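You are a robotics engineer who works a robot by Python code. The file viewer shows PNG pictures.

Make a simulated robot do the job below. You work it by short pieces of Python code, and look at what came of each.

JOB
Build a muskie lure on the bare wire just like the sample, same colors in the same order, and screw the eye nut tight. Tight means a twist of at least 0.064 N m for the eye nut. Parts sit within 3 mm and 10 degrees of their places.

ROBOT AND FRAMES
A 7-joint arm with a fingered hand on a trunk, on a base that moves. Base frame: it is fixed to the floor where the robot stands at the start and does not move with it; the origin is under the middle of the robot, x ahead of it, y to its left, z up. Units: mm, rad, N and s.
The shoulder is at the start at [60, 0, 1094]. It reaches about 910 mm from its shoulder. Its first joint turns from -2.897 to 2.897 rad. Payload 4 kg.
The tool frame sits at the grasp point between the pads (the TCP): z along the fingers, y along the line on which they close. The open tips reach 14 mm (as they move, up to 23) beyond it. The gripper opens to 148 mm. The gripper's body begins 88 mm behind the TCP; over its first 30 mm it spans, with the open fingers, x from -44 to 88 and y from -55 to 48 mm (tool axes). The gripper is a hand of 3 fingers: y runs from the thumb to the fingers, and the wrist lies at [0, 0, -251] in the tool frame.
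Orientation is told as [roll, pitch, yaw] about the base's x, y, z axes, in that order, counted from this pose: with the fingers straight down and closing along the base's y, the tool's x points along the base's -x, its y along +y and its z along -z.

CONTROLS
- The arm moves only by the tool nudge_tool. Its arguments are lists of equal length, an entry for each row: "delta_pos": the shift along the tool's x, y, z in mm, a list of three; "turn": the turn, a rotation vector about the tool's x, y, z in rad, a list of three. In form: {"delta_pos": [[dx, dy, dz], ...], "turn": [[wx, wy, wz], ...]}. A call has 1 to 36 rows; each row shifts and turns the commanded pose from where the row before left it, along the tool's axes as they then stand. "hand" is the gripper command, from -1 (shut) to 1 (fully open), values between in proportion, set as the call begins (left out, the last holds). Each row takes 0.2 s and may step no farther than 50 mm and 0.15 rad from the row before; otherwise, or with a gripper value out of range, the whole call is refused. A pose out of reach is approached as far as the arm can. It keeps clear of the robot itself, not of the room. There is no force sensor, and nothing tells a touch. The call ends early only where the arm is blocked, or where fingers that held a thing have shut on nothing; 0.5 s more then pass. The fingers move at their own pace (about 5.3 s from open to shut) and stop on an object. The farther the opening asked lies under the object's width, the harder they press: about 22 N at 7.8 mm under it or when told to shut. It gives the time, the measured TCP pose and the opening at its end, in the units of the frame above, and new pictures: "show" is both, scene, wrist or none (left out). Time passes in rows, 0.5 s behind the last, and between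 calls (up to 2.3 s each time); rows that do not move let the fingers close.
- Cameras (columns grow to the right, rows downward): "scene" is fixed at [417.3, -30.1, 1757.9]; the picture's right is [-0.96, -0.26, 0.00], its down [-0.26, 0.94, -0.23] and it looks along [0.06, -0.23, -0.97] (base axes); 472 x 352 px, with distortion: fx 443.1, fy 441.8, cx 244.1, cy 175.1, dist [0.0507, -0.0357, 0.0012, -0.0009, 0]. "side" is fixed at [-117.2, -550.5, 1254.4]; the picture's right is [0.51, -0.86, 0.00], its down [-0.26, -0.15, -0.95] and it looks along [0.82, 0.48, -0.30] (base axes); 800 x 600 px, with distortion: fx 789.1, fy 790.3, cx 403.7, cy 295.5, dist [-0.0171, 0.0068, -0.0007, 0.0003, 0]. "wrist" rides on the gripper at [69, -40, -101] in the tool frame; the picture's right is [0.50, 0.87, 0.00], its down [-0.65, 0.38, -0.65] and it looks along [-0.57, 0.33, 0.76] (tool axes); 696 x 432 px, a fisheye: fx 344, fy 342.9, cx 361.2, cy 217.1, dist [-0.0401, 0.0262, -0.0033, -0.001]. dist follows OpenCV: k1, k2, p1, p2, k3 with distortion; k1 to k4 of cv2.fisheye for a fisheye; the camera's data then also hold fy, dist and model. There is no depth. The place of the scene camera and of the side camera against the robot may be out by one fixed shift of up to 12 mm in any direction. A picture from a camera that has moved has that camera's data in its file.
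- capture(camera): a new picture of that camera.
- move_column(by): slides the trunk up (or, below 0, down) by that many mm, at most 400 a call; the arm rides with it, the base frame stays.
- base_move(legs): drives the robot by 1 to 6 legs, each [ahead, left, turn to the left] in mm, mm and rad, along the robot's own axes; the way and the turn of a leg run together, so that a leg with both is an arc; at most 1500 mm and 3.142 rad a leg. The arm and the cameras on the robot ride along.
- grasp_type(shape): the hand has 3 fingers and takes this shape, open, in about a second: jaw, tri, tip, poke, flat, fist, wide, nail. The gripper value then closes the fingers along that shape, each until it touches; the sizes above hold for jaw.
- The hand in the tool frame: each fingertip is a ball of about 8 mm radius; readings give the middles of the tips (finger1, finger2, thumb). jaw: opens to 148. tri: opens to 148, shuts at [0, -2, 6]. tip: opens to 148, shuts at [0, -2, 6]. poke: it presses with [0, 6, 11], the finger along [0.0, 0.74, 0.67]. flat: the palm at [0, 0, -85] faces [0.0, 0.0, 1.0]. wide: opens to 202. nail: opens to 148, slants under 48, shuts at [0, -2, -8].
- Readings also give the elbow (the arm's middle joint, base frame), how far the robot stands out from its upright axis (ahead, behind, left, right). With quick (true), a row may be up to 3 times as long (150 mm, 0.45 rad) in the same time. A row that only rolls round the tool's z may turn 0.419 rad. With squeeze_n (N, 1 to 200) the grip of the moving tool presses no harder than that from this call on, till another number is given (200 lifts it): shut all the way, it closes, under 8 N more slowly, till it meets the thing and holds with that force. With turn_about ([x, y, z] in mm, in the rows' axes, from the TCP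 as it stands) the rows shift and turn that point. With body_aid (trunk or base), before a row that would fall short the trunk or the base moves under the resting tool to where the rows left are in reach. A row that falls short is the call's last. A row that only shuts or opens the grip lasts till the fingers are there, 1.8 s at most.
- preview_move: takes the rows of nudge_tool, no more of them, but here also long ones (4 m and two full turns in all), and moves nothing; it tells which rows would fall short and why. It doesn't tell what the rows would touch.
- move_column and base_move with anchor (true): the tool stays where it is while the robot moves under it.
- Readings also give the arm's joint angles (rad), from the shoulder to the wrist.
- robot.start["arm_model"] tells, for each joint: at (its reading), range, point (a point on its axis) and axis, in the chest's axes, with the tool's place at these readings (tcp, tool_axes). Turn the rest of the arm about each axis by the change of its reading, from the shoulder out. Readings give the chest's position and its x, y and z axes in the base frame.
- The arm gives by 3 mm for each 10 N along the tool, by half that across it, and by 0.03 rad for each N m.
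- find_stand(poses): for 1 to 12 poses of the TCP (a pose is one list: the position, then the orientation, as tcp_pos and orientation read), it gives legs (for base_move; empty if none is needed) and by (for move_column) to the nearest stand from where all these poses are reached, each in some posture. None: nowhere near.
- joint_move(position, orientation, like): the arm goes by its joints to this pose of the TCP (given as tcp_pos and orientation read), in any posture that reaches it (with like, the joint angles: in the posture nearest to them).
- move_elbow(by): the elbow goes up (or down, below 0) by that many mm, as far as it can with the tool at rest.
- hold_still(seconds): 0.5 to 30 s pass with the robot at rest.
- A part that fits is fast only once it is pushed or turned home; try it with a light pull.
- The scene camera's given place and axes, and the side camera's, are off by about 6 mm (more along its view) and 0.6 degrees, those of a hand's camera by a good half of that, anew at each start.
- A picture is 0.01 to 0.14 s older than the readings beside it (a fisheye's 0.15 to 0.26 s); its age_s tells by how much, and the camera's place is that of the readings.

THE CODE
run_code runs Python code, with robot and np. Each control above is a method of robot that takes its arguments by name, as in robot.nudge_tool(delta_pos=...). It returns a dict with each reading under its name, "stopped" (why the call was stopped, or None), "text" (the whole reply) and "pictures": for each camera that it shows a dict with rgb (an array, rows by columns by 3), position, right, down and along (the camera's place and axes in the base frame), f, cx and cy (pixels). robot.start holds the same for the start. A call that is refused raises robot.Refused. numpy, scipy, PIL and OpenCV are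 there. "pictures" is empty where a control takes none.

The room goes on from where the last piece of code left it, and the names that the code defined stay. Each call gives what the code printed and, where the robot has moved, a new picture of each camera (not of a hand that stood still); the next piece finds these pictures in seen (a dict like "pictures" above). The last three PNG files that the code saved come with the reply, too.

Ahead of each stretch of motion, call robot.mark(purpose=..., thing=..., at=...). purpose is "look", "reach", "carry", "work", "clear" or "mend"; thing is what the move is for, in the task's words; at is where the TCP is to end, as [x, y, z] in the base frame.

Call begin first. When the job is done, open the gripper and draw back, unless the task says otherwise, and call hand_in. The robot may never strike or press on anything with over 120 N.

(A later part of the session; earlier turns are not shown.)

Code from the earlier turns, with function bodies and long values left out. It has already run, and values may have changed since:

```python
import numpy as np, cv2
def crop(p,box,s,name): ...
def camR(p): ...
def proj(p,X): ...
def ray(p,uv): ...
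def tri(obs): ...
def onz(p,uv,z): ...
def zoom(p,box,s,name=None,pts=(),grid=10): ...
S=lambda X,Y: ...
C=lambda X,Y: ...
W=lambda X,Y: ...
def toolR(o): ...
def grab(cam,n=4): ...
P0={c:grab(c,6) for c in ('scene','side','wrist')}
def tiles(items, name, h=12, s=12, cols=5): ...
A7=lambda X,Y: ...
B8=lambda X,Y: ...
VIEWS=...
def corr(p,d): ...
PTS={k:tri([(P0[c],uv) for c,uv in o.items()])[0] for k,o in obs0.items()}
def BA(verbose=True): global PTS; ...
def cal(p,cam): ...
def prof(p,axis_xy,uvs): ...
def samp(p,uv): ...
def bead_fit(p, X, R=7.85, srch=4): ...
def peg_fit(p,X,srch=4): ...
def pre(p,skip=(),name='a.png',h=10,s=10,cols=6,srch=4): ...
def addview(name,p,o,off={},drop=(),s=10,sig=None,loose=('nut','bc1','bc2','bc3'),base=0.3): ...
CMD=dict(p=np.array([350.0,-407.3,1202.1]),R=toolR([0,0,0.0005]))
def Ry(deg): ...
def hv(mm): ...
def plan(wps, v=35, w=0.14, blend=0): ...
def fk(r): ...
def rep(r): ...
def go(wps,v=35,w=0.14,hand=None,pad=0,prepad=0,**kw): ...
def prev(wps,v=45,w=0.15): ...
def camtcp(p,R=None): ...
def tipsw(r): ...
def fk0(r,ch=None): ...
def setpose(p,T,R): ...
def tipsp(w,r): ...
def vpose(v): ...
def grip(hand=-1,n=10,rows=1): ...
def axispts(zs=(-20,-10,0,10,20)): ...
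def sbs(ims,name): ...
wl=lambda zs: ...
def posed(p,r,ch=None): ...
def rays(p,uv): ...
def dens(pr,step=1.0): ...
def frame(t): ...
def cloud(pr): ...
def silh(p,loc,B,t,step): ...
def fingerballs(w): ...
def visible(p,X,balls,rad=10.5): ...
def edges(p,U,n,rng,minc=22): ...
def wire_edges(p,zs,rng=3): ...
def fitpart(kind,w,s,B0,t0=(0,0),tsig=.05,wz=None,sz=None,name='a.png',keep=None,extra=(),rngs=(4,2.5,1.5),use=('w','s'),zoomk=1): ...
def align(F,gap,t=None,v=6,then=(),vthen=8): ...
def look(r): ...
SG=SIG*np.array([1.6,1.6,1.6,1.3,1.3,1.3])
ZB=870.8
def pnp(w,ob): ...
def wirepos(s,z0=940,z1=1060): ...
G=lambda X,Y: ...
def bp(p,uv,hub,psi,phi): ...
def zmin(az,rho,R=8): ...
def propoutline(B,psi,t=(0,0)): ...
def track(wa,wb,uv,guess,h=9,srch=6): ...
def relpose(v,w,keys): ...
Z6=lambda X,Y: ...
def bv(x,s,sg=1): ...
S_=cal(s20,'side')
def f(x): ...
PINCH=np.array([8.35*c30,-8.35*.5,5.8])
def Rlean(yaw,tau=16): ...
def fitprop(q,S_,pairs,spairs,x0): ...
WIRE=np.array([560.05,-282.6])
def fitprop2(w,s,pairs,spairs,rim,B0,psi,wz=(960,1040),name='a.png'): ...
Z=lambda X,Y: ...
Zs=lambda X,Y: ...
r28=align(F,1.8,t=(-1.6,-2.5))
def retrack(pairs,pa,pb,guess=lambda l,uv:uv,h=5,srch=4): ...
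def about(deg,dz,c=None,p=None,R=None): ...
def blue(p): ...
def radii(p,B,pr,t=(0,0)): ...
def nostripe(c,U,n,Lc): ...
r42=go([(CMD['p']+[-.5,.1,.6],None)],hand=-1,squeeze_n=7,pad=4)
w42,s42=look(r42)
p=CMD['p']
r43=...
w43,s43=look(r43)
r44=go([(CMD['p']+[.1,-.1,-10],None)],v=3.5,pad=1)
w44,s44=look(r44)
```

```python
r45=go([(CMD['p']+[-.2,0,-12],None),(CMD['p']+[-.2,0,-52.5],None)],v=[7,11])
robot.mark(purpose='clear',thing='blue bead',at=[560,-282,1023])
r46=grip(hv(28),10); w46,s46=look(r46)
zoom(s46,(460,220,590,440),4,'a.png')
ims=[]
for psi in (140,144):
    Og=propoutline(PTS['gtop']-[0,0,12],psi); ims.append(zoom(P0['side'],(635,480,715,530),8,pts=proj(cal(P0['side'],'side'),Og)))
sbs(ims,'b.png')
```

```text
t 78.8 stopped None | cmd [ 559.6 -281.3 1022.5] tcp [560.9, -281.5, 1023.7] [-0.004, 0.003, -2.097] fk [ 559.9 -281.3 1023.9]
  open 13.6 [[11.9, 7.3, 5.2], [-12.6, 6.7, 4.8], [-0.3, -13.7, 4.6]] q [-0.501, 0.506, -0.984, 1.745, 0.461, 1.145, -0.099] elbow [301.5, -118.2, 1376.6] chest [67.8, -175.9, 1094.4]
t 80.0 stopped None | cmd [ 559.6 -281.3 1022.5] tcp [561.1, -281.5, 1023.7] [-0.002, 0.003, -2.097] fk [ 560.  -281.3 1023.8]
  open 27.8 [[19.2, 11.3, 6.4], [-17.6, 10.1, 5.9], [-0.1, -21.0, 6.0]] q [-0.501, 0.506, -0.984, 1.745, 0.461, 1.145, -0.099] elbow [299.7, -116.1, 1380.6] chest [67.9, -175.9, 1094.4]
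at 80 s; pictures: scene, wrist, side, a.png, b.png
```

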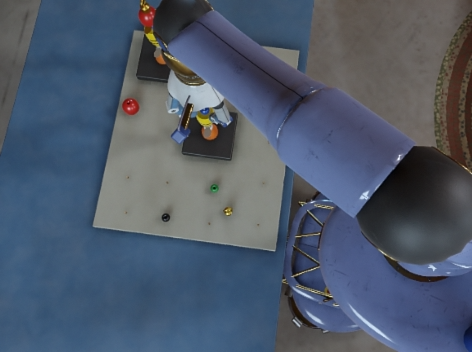

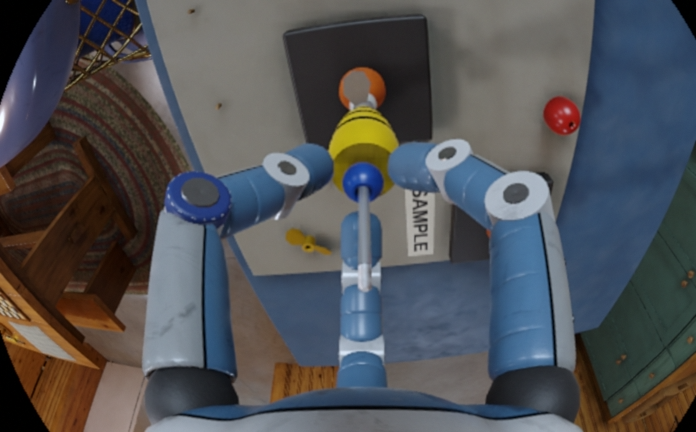

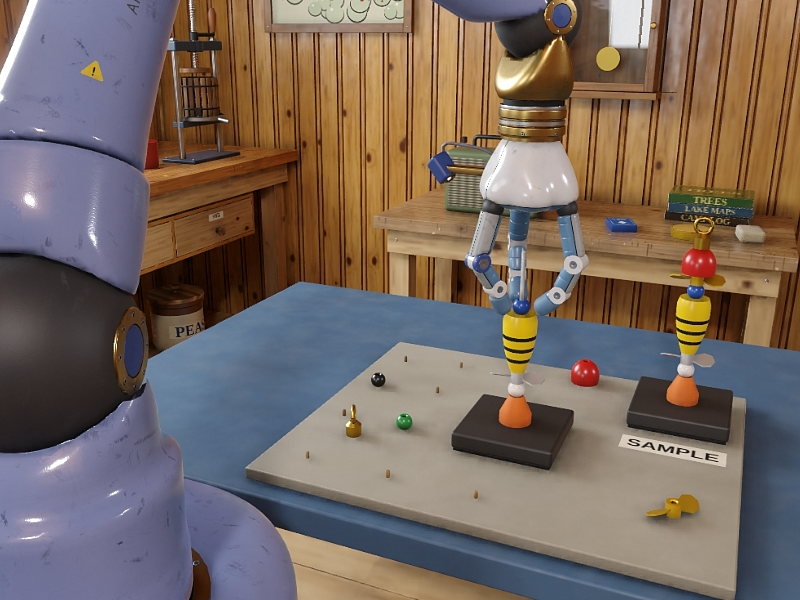

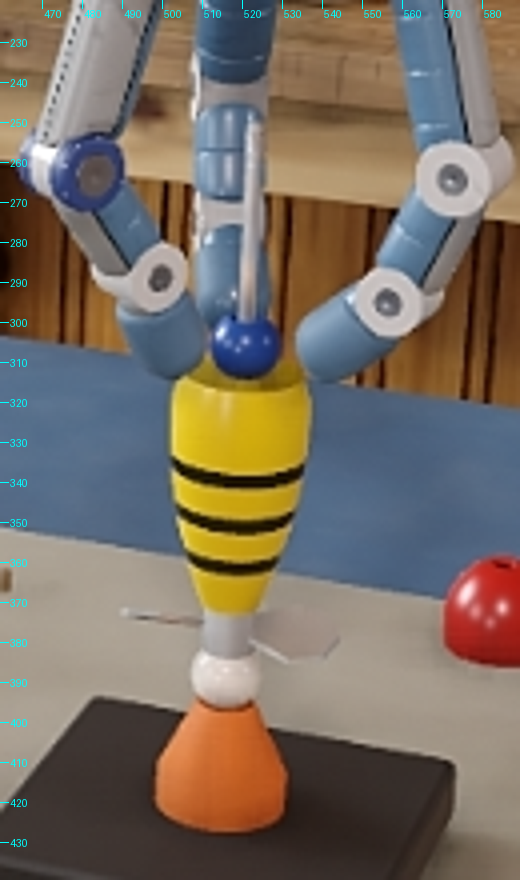

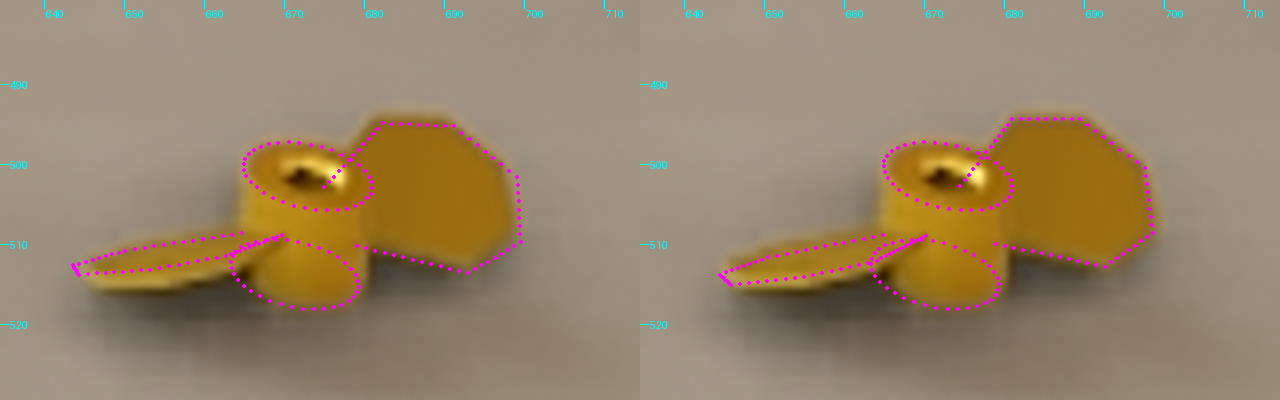

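```python
Rg=Rlean(-77); hub=np.r_[PTS['gtop'][:2],ZB]; Tg=hub+[0,0,10.8]-Rg@PINCH; print(Tg)
p=CMD['p']
wps=[(p+[0,0,20],None),(p+[0,-45,24],None),((525,-410,1010),Rlean(-92,10)),(Tg+[0,3,50],Rg),(Tg+[0,1,27],None),(Tg+[0,1,11],None)]
prev(wps)
robot.mark(purpose='reach',thing='gold prop',at=Tg.round().tolist())
r47=go(wps,v=[18,25,35,35,22,12],pad=1); w47,s47=look(r47); print(w47['T'])
Og=propoutline(hub,144)
sbs([zoom(w47,(300,75,420,225),6,pts=proj(cal(w47,'wrist'),Og)),zoom(s47,(630,455,720,535),9,pts=proj(S_,Og[::3]))],'a.png')
```

```text
[ 508.74089505 -456.33550127  889.47688976]
9 every row is in reach
fingertips at the last pose, as now bent (base frame): [[517.0, -436.0, 892.0], [524.0, -471.0, 901.0], [490.0, -462.0, 893.0]]
t 83.0 stopped None | cmd [ 508.7 -455.3  900.5] tcp [508.2, -458.0, 900.2] [0.141, -0.244, -1.357] fk [ 508.6 -457.2  902.1]
  open 28.2 [[19.2, 11.3, 6.4], [-19.1, 9.3, 6.1], [-0.2, -22.0, 5.9]] q [0.096, 0.539, -0.614, 2.04, 0.597, 0.429, -1.347] elbow [324.6, -218.9, 1369.3] chest [67.9, -176.0, 1094.6]
[ 507.64090788 -458.16552267  901.49126046]
at 83 s; pictures: scene, wrist, side, a.png
```

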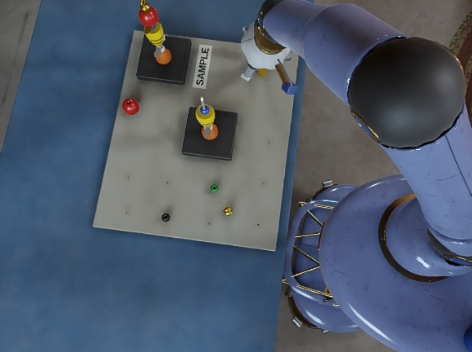

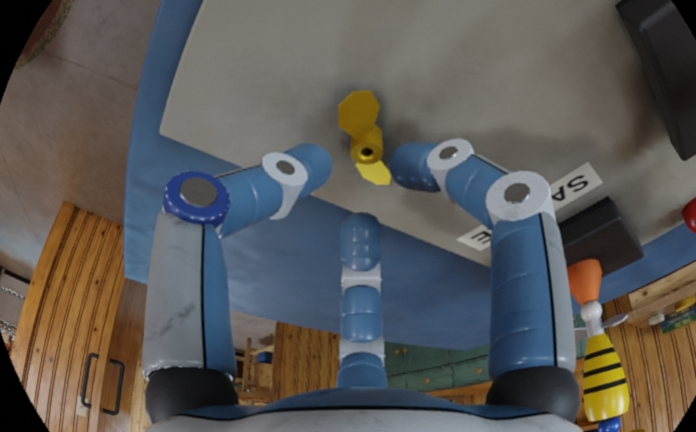

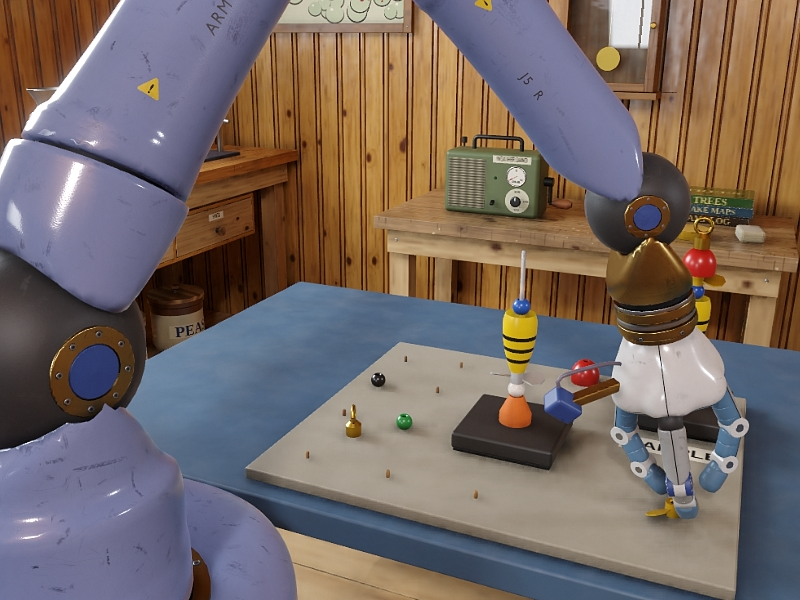

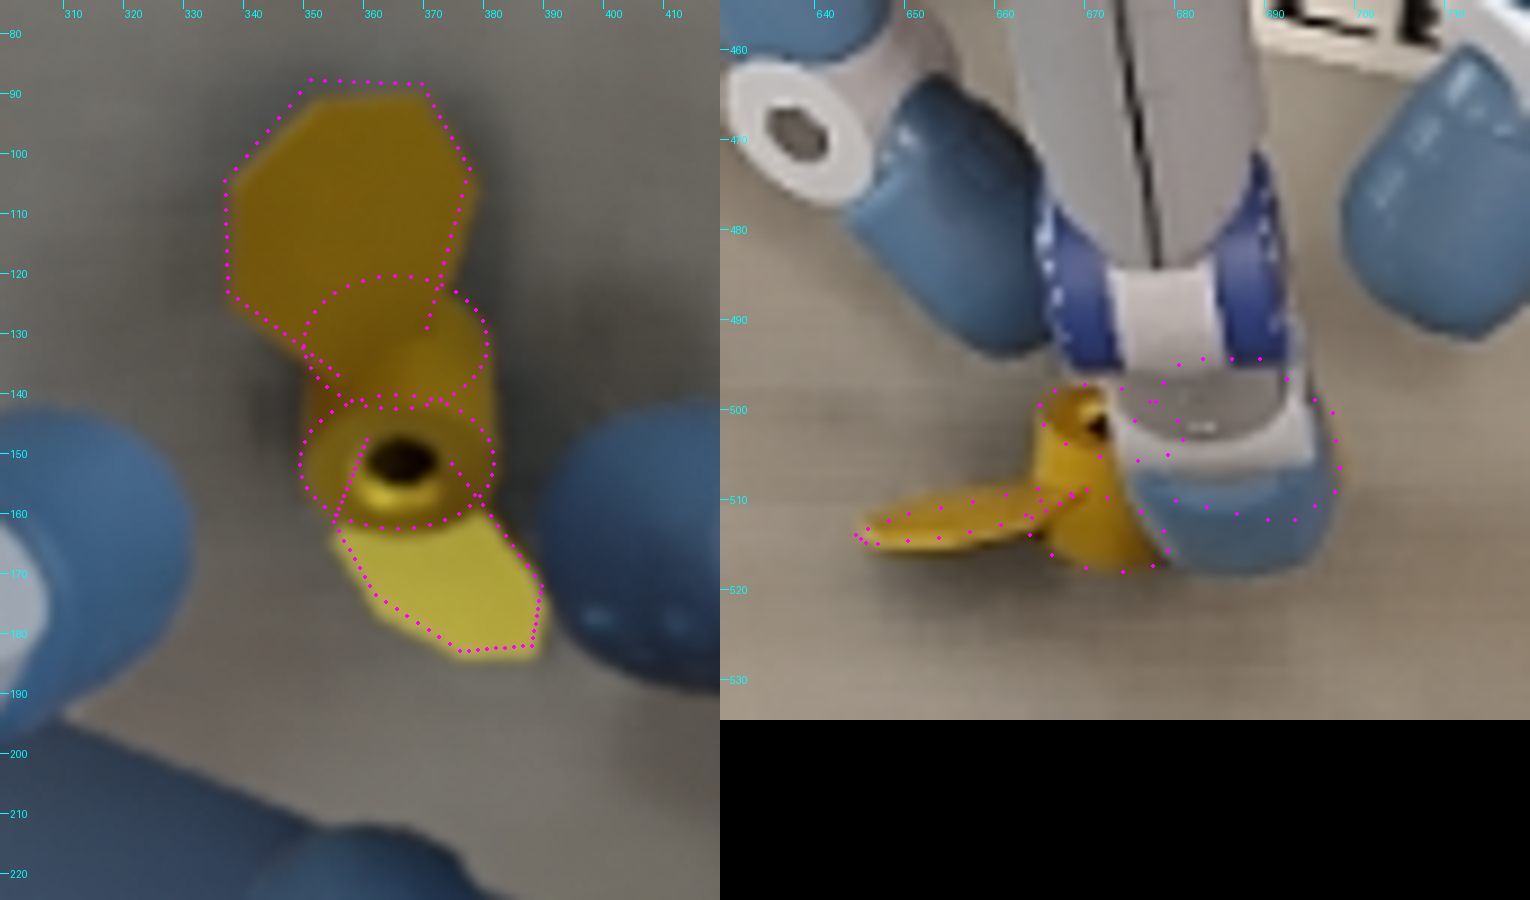

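```python
q=cal(w47,'wrist'); g=cv2.cvtColor(w47['f32'],cv2.COLOR_RGB2GRAY)
def corner(w,k):
    g=cv2.cvtColor(w['f32'],cv2.COLOR_RGB2GRAY); c=proj(cal(w,'wrist'),PTS[k]).astype(np.float32)[None]
    return cv2.cornerSubPix(g,c.copy(),(4,4),(-1,-1),(3,30,.01))[0,0].astype(float)
ob={k:corner(w47,k) for k in('l2','l3','l1','bc2')}; ob['gtop']=np.array([366.5,152.3])
tiles([(k,w47,uv) for k,uv in ob.items()],'b.png',h=15,s=8)
T,R=pnp(w47,ob); top=onz(cal(setpose(w47,T,R),'wrist'),ob['gtop'],ZB+12)
d=np.r_[top[:2],ZB+10.6]-(T+R@PINCH); print(T,top,d); assert np.abs(d[:2]).max()<4 and -15<d[2]<-9
r48=go([(CMD['p']+d*[1,1,.5],None),(CMD['p']+d,None)],v=6,pad=2); w48,s48=look(r48); print(w48['T'])
VIEWS['w47']=dict(cam='wrist',p=w47,obs={k:(uv,.5) for k,uv in ob.items()},sig=SG)
T,R=relpose('w47',w48,list(ob)); print(T,'hub-pinch',np.r_[top[:2],ZB]-(T+R@PINCH))
sbs([zoom(w48,(300,85,420,245),6),zoom(s48,(630,455,720,535),9,pts=proj(S_,Og[::3]))],'a.png')
```

```text
res [-0.1  0.1 -0.  -0.1 -0.2 -0.4 -0.6 -0.2  0.6  0.6]
[ 506.50345966 -457.70807081  901.9748721 ] [ 503.92993669 -451.52577943  882.8       ] [  1.83939669   1.53000384 -12.68533088]
t 84.5 stopped None | cmd [ 510.6 -453.8  887.8] tcp [510.7, -456.1, 890.0] [0.141, -0.244, -1.357] fk [ 511.  -454.5  890.7]
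  open 27.9 [[19.2, 11.3, 6.4], [-19.1, 9.3, 6.1], [0.1, -21.1, 6.7]] q [0.11, 0.564, -0.586, 2.039, 0.616, 0.405, -1.353] elbow [329.5, -216.7, 1361.7] chest [67.5, -175.8, 1094.7]
[ 510.29737764 -455.78605809  890.36342606]
['l2', 'l3', 'l1', 'bc2', 'gtop']
res [ 0.   0.2 -0.3 -0.2 -0.2 -0.5 -0.5 -0.2  0.6  0.4]
[ 509.54582158 -455.18140135  890.27872527] hub-pinch [ -1.18829617  -1.0099792  -11.60528103]
at 85 s; pictures: scene, wrist, side, b.png, a.png
```

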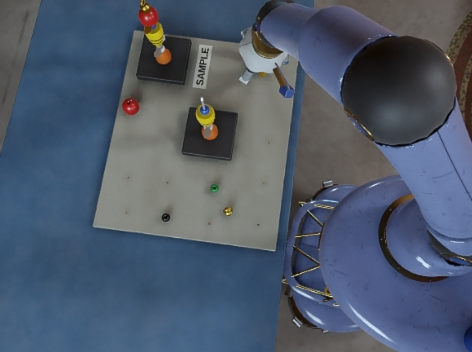

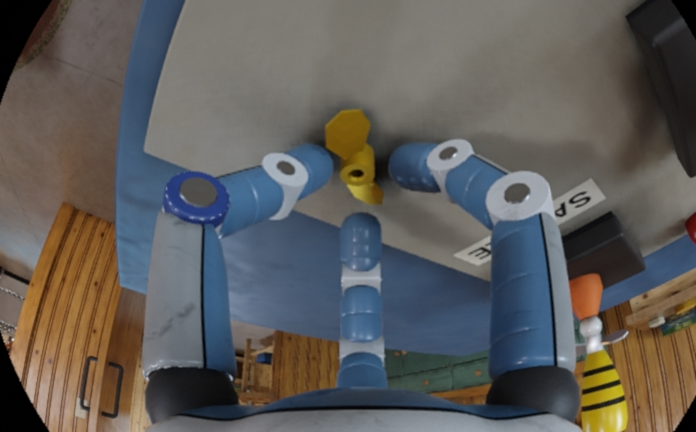

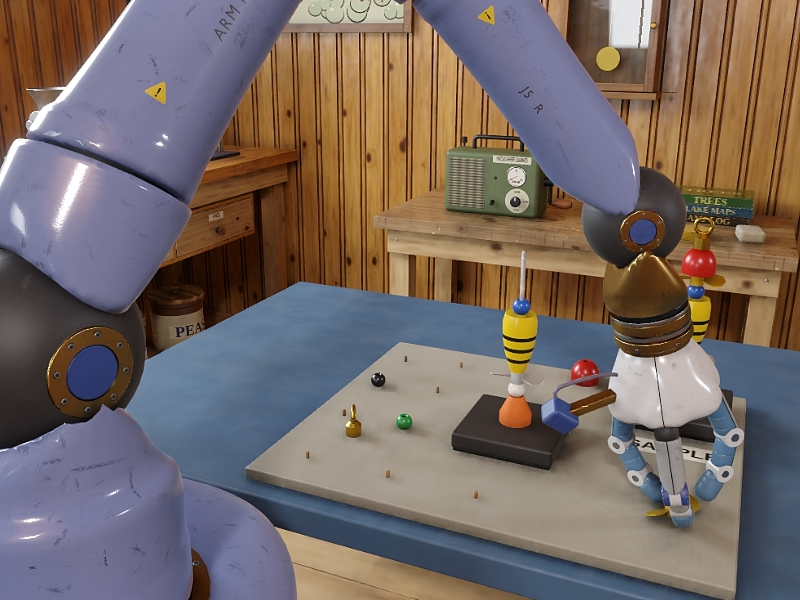

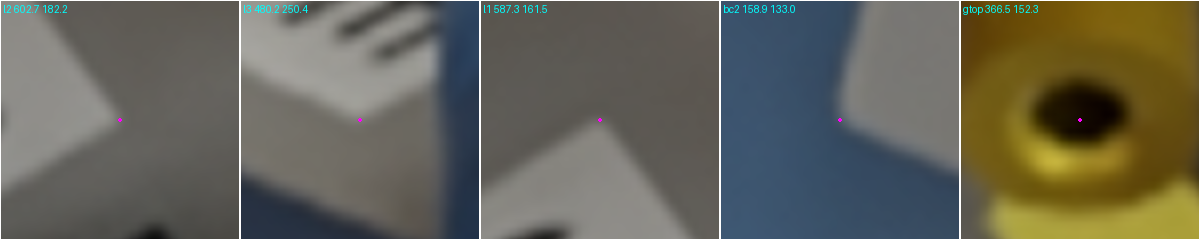

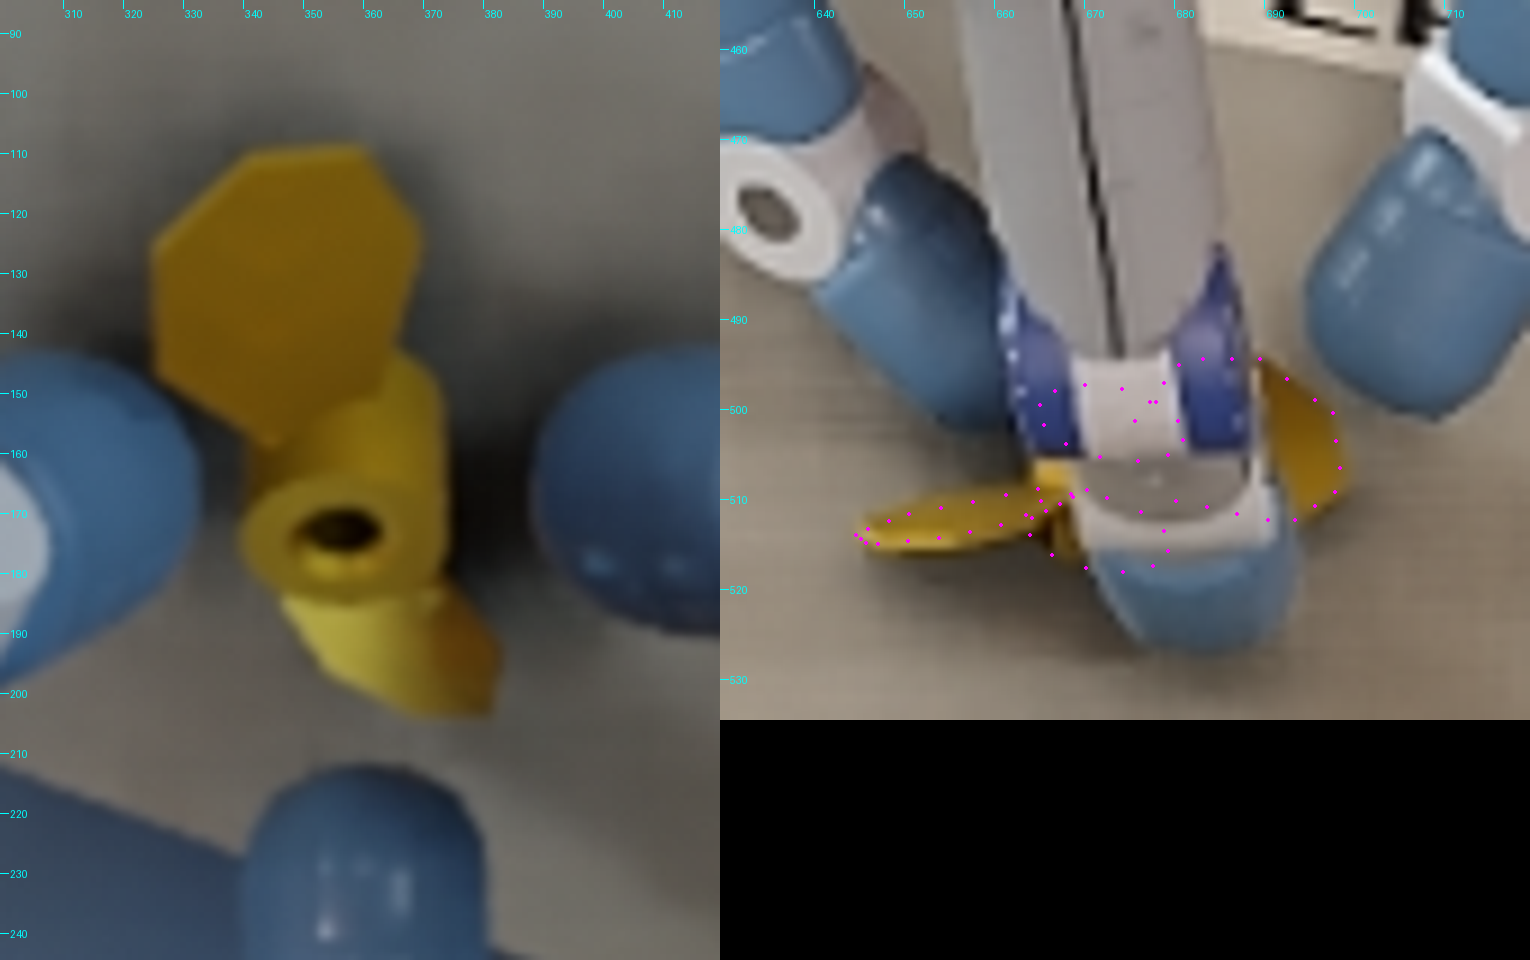

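```python
r49=go([(CMD['p']+[-1.0,-.85,-.8],None)],pad=1); w49,s49=look(r49)
r50=grip(hv(13.5),10); w50,s50=look(r50)
robot.mark(purpose='carry',thing='gold prop',at=[560,-288,1040])
r51=go([(CMD['p']+[0,0,5],None)],v=3,pad=3); w51,s51=look(r51)
sbs([zoom(w,(300,95,420,225),4) for w in (w49,w50,w51)],'a.png')
sbs([zoom(s,(630,455,720,535),7,pts=proj(S_,Og[::3])) for s in (s50,s51)],'b.png')
```

```text
t 85.4 stopped None | cmd [ 509.6 -454.7  887. ] tcp [510.5, -455.3, 891.1] [0.141, -0.246, -1.357] fk [ 510.  -455.4  890.8]
  open 27.7 [[19.2, 11.3, 6.4], [-19.1, 9.3, 6.1], [0.1, -21.1, 6.7]] q [0.113, 0.562, -0.585, 2.042, 0.616, 0.401, -1.358] elbow [329.5, -216.7, 1361.7] chest [67.6, -175.7, 1094.6]
t 86.7 stopped None | cmd [ 509.6 -454.7  887. ] tcp [509.5, -455.4, 887.9] [0.141, -0.244, -1.357] fk [ 510.2 -454.1  888.7]
  open 14.6 [[10.2, 7.8, 4.7], [-7.5, 4.5, 2.2], [-0.4, -12.2, 5.2]] q [0.117, 0.564, -0.578, 2.044, 0.62, 0.398, -1.361] elbow [326.7, -221.3, 1363.1] chest [67.8, -175.9, 1094.6]
t 87.8 stopped None | cmd [ 509.6 -454.7  892. ] tcp [510.8, -456.0, 892.5] [0.142, -0.245, -1.36] fk [ 510.4 -454.7  892.6]
  open 14.4 [[12.4, 6.7, 5.9], [-9.2, 4.4, 4.2], [0.1, -14.4, 5.6]] q [0.11, 0.557, -0.588, 2.042, 0.613, 0.407, -1.353] elbow [324.0, -216.6, 1364.9] chest [67.8, -175.9, 1094.6]
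at 88 s; pictures: scene, wrist, side, a.png, b.png
```

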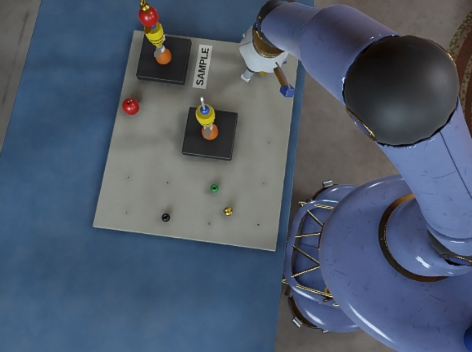

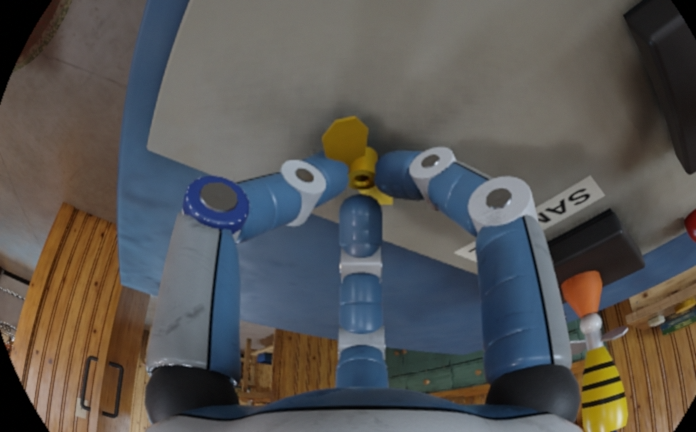

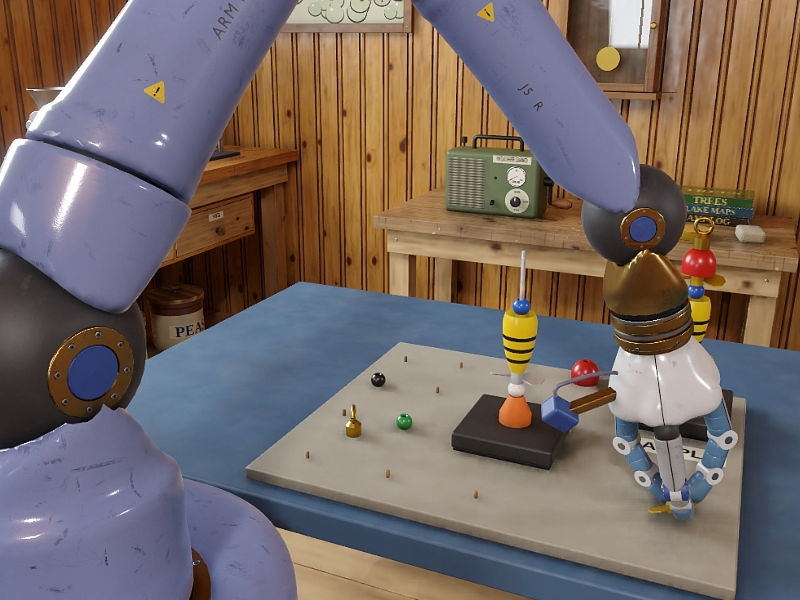

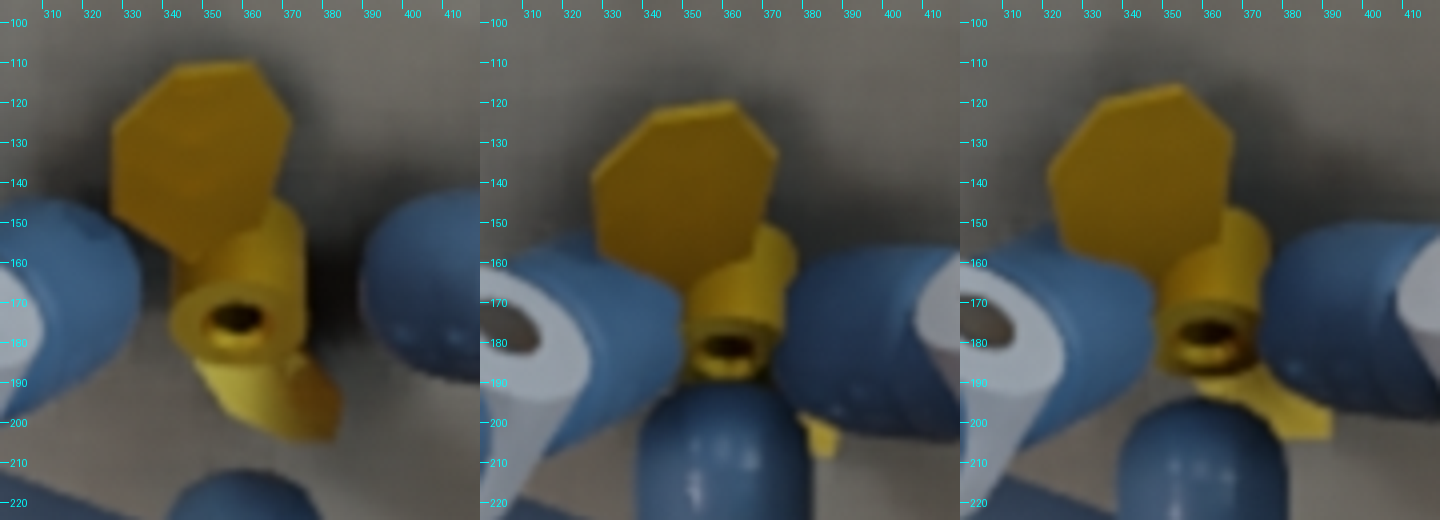

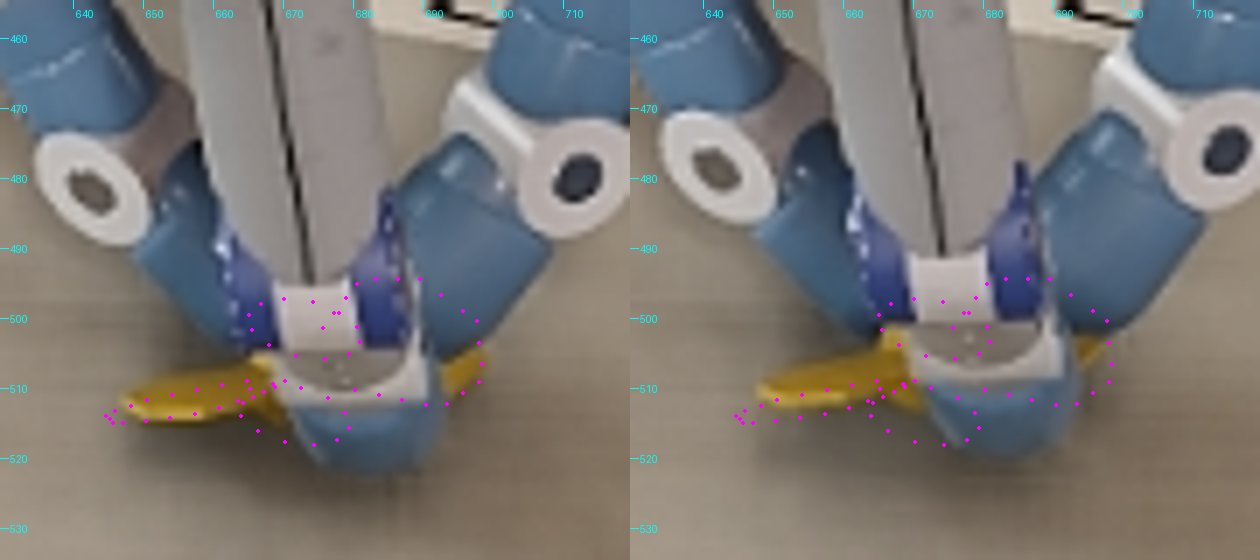

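```python
pw,Rw=about(-5,0,p=np.array([560.0,-286.3,1088.0]),R=r28['cmd'][1])
p=CMD['p']
r52=go([(p+[0,0,12],None),((522,-418,1060),Rlean(-108,17.5)),((542,-350,1100),Rlean(-124,18)),(pw+[-2,-9,11],Rw),(pw,None)],v=[9,38,30,25,9],pad=2)
w52,s52=look(r52); print(w52['T'])
B=w52['T']+w52['R']@PINCH-[0,0,11]; O=propoutline(B,97)
sbs([zoom(w52,(300,65,420,225),6,pts=proj(cal(w52,'wrist'),wl([1020,1040]))),zoom(s52,(485,200,565,280),10)],'a.png')
```

```text
t 91.1 stopped None | cmd [ 559.7 -286.3 1088. ] tcp [560.0, -286.7, 1087.9] [0.147, -0.29, -2.308] fk [ 559.3 -286.7 1089.3]
  open 15.0 [[11.8, 7.0, 5.1], [-9.2, 4.4, 4.2], [0.1, -14.4, 5.6]] q [-0.813, 0.668, -1.344, 1.613, 0.342, 1.3, 0.182] elbow [301.8, -43.9, 1353.6] chest [67.8, -175.9, 1094.8]
[ 558.88960407 -287.59103115 1088.8983122 ]
at 91 s; pictures: scene, wrist, side, a.png
```

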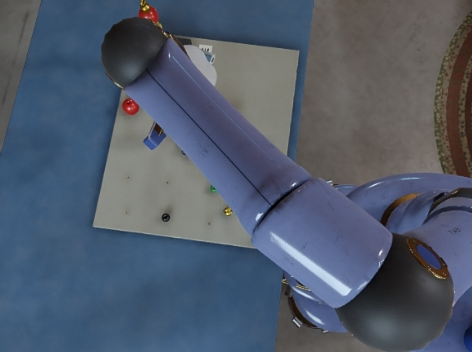

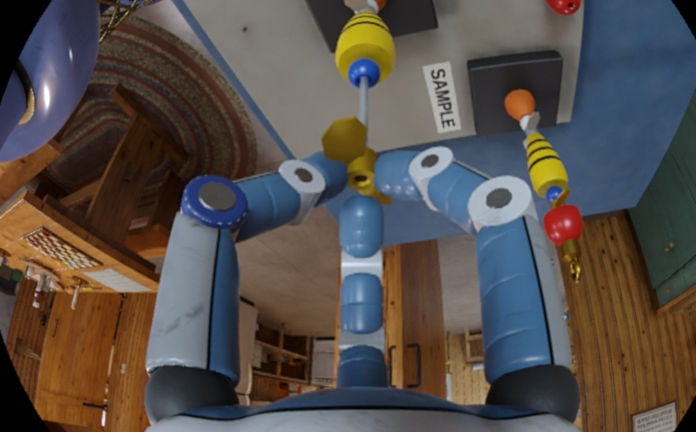

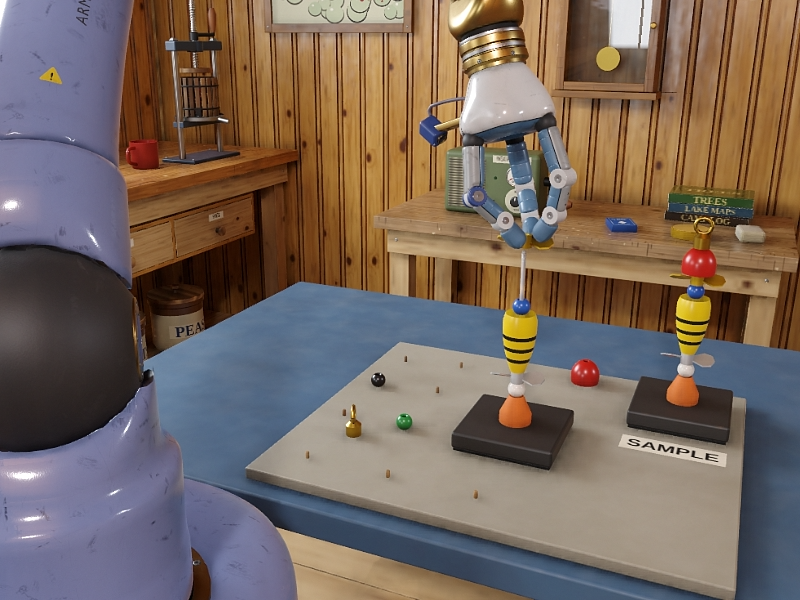

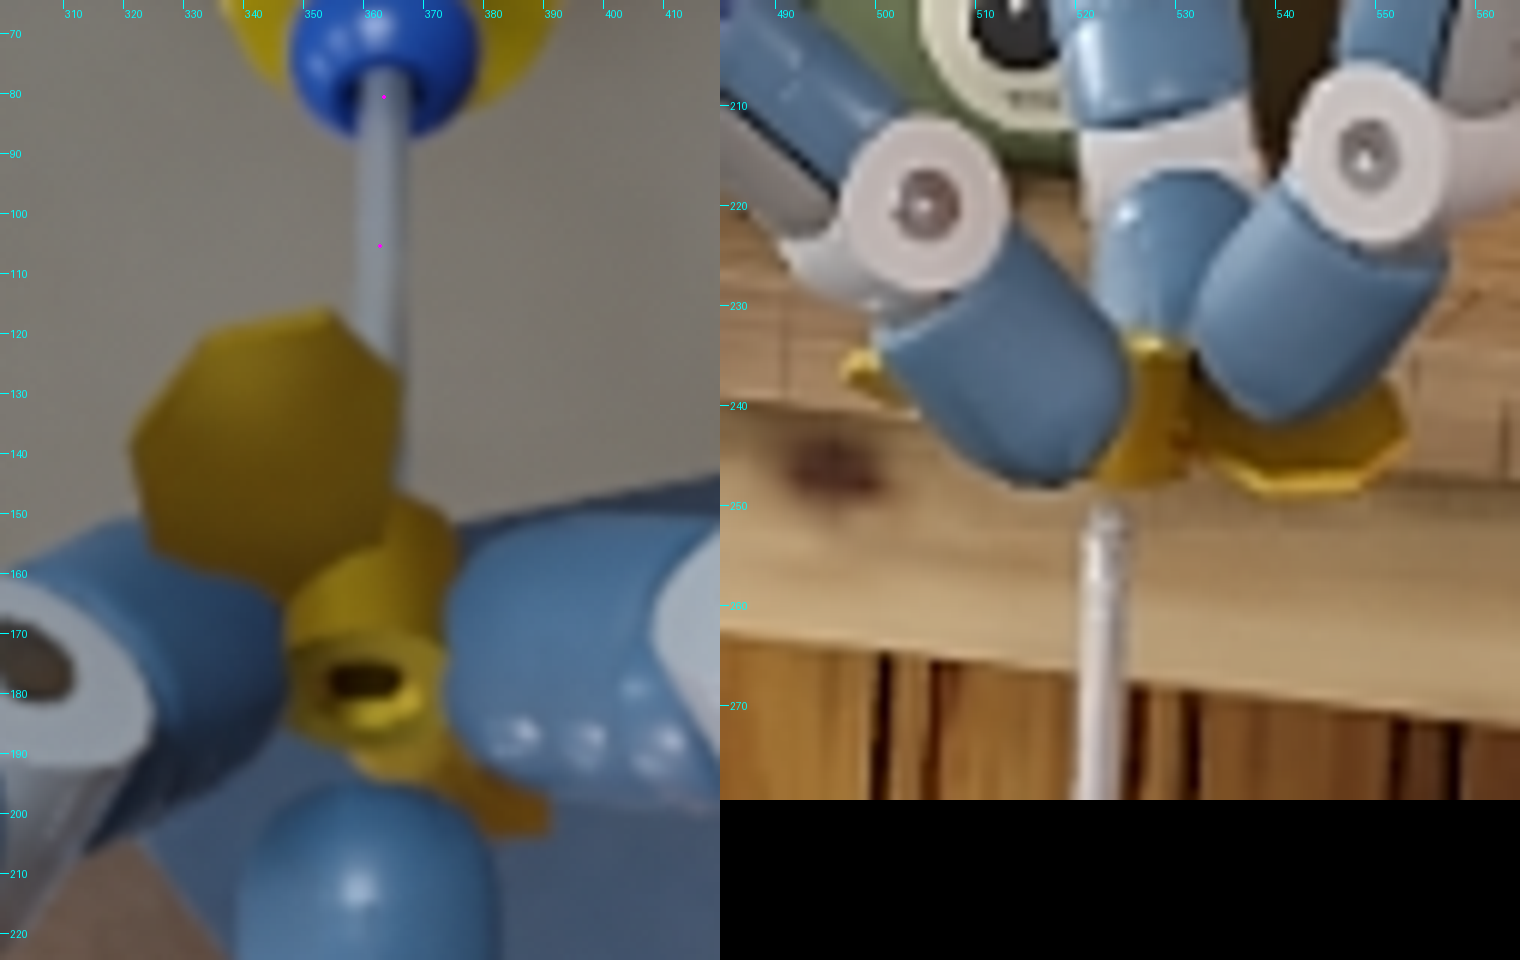

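```python
PP=[(bv(27.6,0),Z(209,337)),(bv(24,-7),Z(330,314)),(bv(16,-9),Z(404,386)),(bv(24,7),Z(128,437)),(bv(16,9),Z(151,547)),(np.array([0,0,12]),Z(366,690))]
RIM=[(0,Z(440,509)),(0,Z(461,548)),(12,Z(366,632)),(12,Z(366,749))]
F=fitprop2(w52,s52,PP,[(bv(27.6,0),Zs(843,370)),(bv(27.6,0,-1),Zs(1410,432)),(bv(24,-7,-1),Zs(1364,485)),(bv(16,-9,-1),Zs(1264,485))],RIM,B,97,wz=(1028,1048))
```

```text
base [ 559.24 -283.51 1070.82] [0.22 0.23 0.21] tilt,psi [ 0.2 -0.7 97.4] [0.8 0.4 0.4] res [-0.4 -0.7  0.4 -0.7 -0.2 -0.5  0.4  1.4  1.1 -0.1 -1.   1.1 -1.6 -0.5
  1.6  0.8 -1.1 -0.6  1.   0.6  0.1 -0.7 -1.1 -0.2 -0.1  0.4 -0.5 -0.2
 -0.1  0.1]
tcp [ 558.81 -287.35 1089.48] wire-base [0.81 0.91] gap 3.8
at 91 s; pictures: a.png
```

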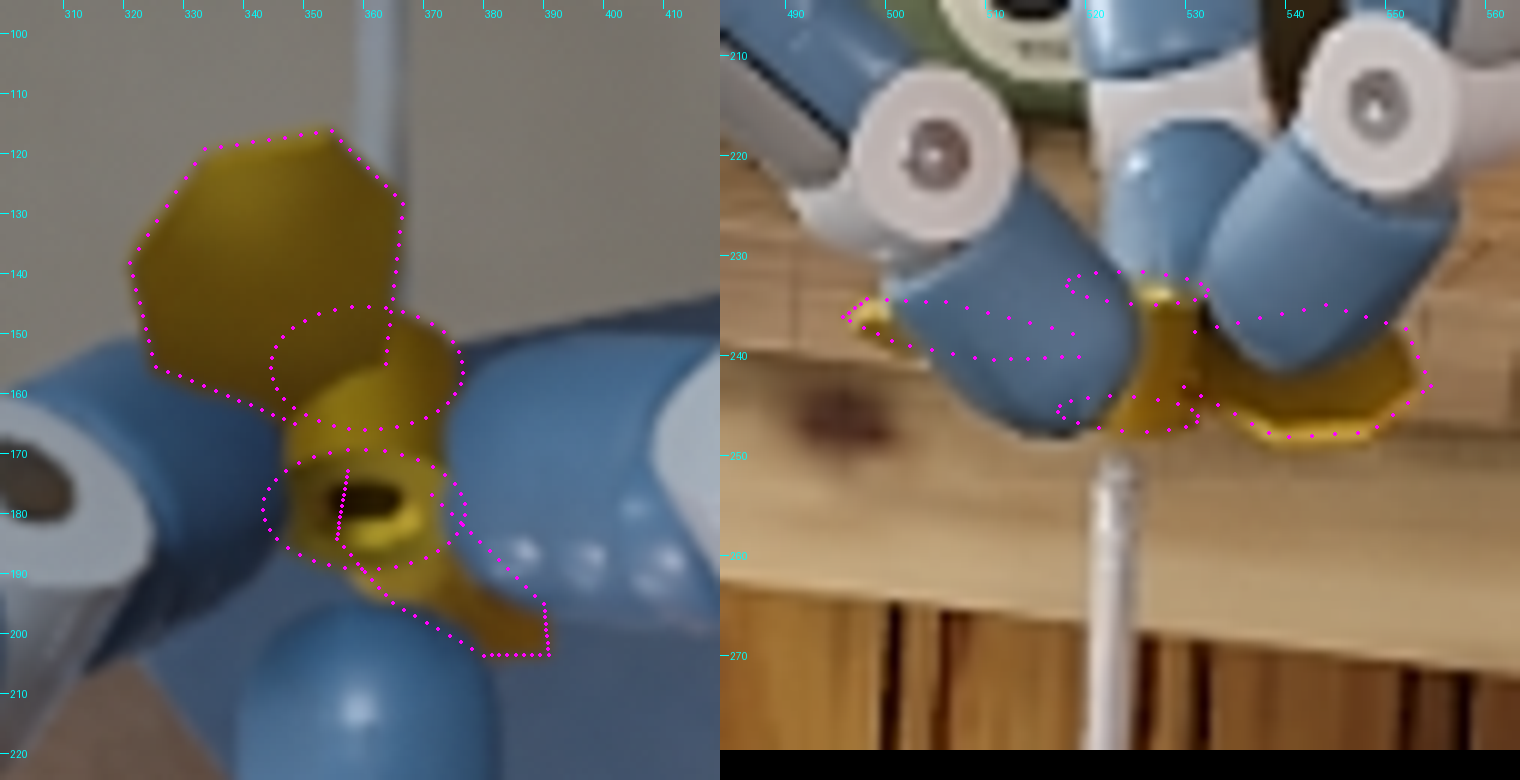

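```python
r53=go([(CMD['p']+[.55,.65,-2],None),(CMD['p']+[.55,.65,-11],None)],v=[2,3],pad=1); w53,s53=look(r53)
sbs([zoom(w53,(300,95,420,225),6),zoom(s53,(483,210,563,285),10)],'a.png')
```

```text
t 92.6 stopped None | cmd [ 560.2 -285.6 1077. ] tcp [560.1, -285.0, 1076.6] [0.144, -0.29, -2.307] fk [ 560.6 -285.5 1078.5]
  open 15.0 [[11.8, 7.0, 5.1], [-9.2, 4.4, 4.2], [0.1, -14.4, 5.6]] q [-0.81, 0.677, -1.33, 1.632, 0.353, 1.274, 0.185] elbow [302.2, -43.9, 1350.7] chest [67.9, -175.9, 1094.8]
at 93 s; pictures: scene, wrist, side, a.png
```

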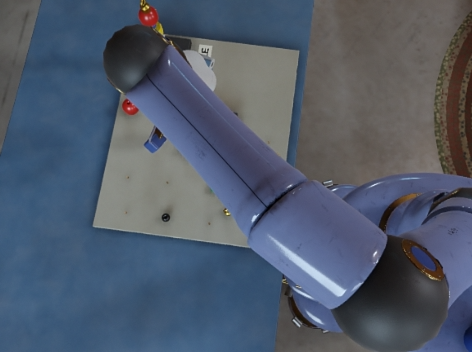

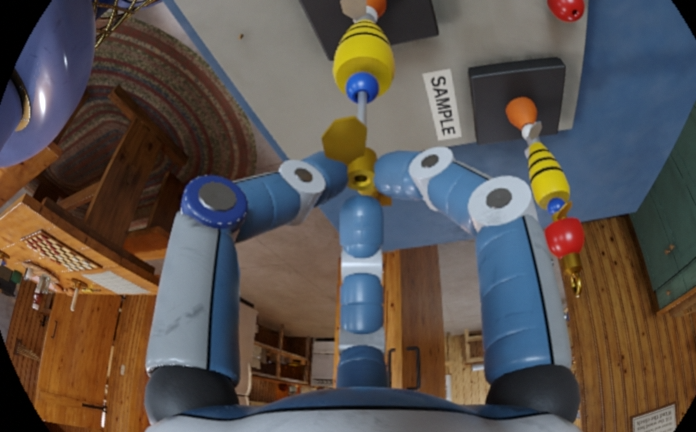

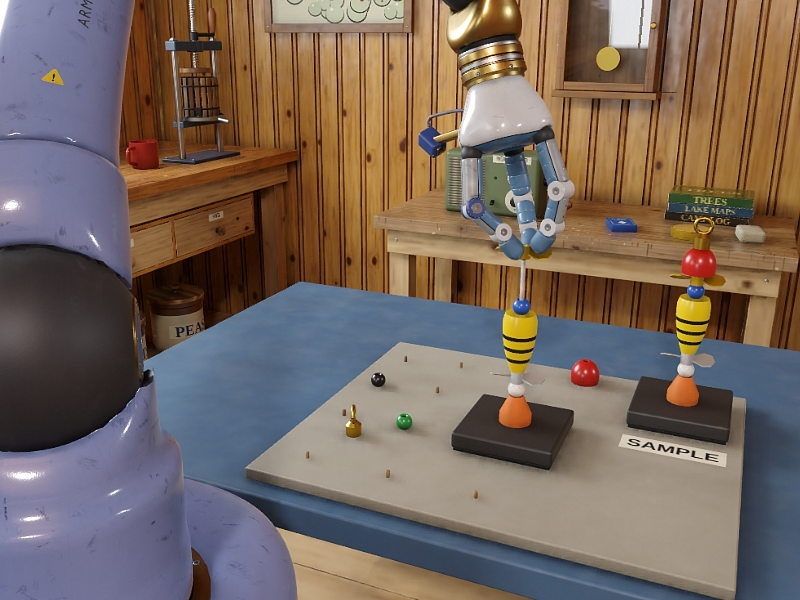

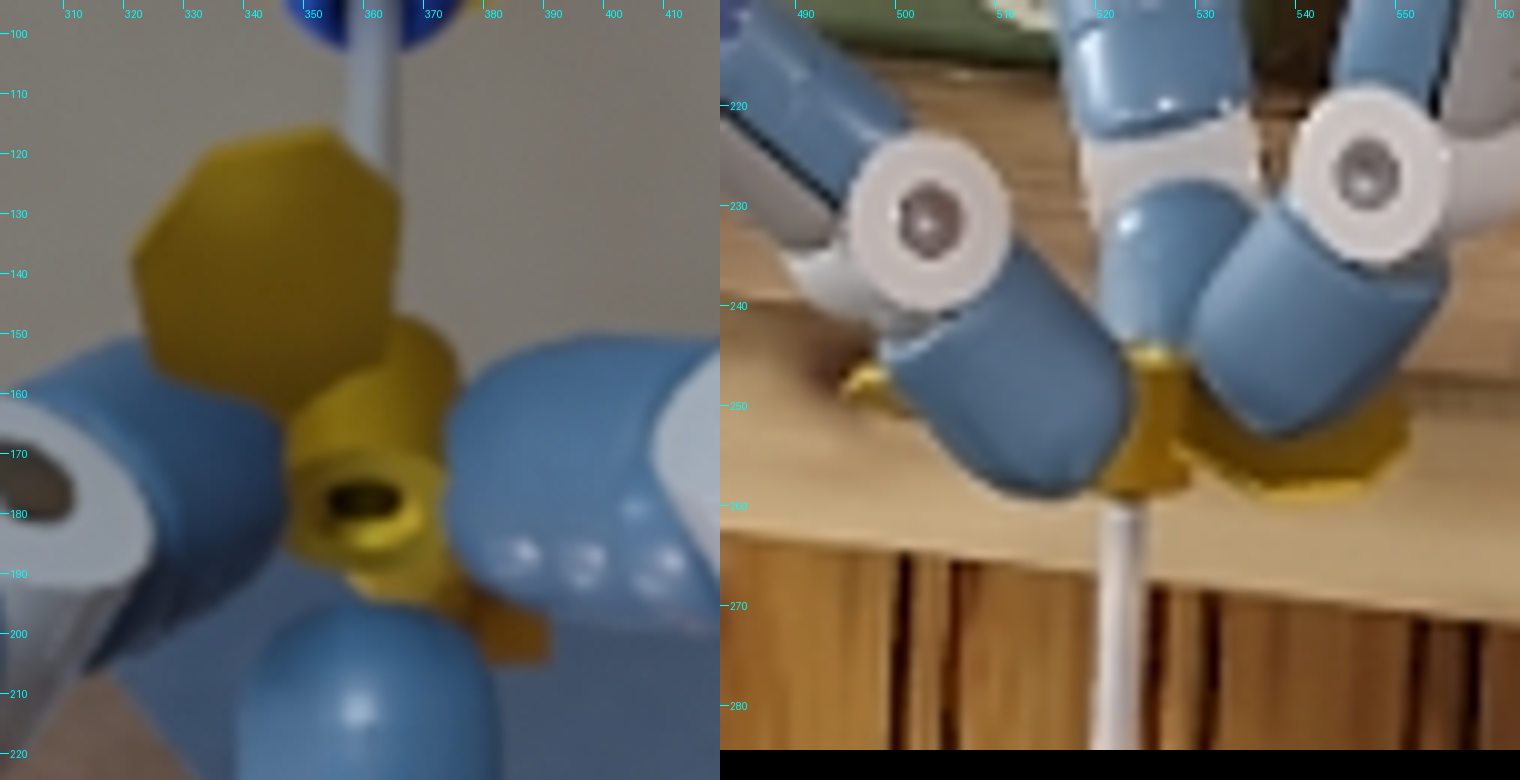

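```python
r54=go([(CMD['p']+[0,0,-12],None),(CMD['p']+[0,0,-38.5],None)],v=[7,10])
robot.mark(purpose='clear',thing='gold prop',at=CMD['p'].round().tolist())
r55=grip(hv(34),10); w55,s55=look(r55)
Os=np.r_[propoutline(np.r_[WIRE,890.5+42.4],97.3),propoutline(np.r_[WIRE,890.5+128.8],97.3)]
zoom(s55,(460,220,590,440),5,'a.png',pts=proj(S_,Os[::4]))
p=CMD['p']
wps=[(p+[0,0,20],None),(p+[50,27,24],None),((715,-285,1010),Ry(-108)),((733.6,-297.3,960),Ry(-105)),((733.6,-297.3,915),None),((733.6,-297.3,894),None)]
prev(wps)
```

```text
t 94.2 stopped None | cmd [ 560.2 -285.6 1038.5] tcp [560.1, -285.6, 1039.2] [0.144, -0.29, -2.307] fk [ 560.9 -284.6 1039.2]
  open 15.0 [[11.8, 7.0, 5.1], [-9.2, 4.4, 4.2], [0.1, -14.4, 5.6]] q [-0.796, 0.712, -1.279, 1.703, 0.386, 1.178, 0.185] elbow [312.1, -38.5, 1344.3] chest [67.9, -175.9, 1094.8]
t 95.7 stopped None | cmd [ 560.2 -285.6 1038.5] tcp [560.1, -285.6, 1039.4] [0.146, -0.29, -2.307] fk [ 561.2 -285.6 1039.8]
  open 34.1 [[22.1, 11.3, 6.3], [-21.0, 12.3, 5.7], [-0.1, -24.9, 6.4]] q [-0.796, 0.712, -1.281, 1.703, 0.386, 1.176, 0.185] elbow [312.1, -38.5, 1344.3] chest [67.9, -175.9, 1094.8]
9 every row is in reach
fingertips at the last pose, as now bent (base frame): [[752.0, -279.0, 889.0], [740.0, -321.0, 889.0], [710.0, -291.0, 889.0]]
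at 96 s; pictures: scene, wrist, side, a.png
```

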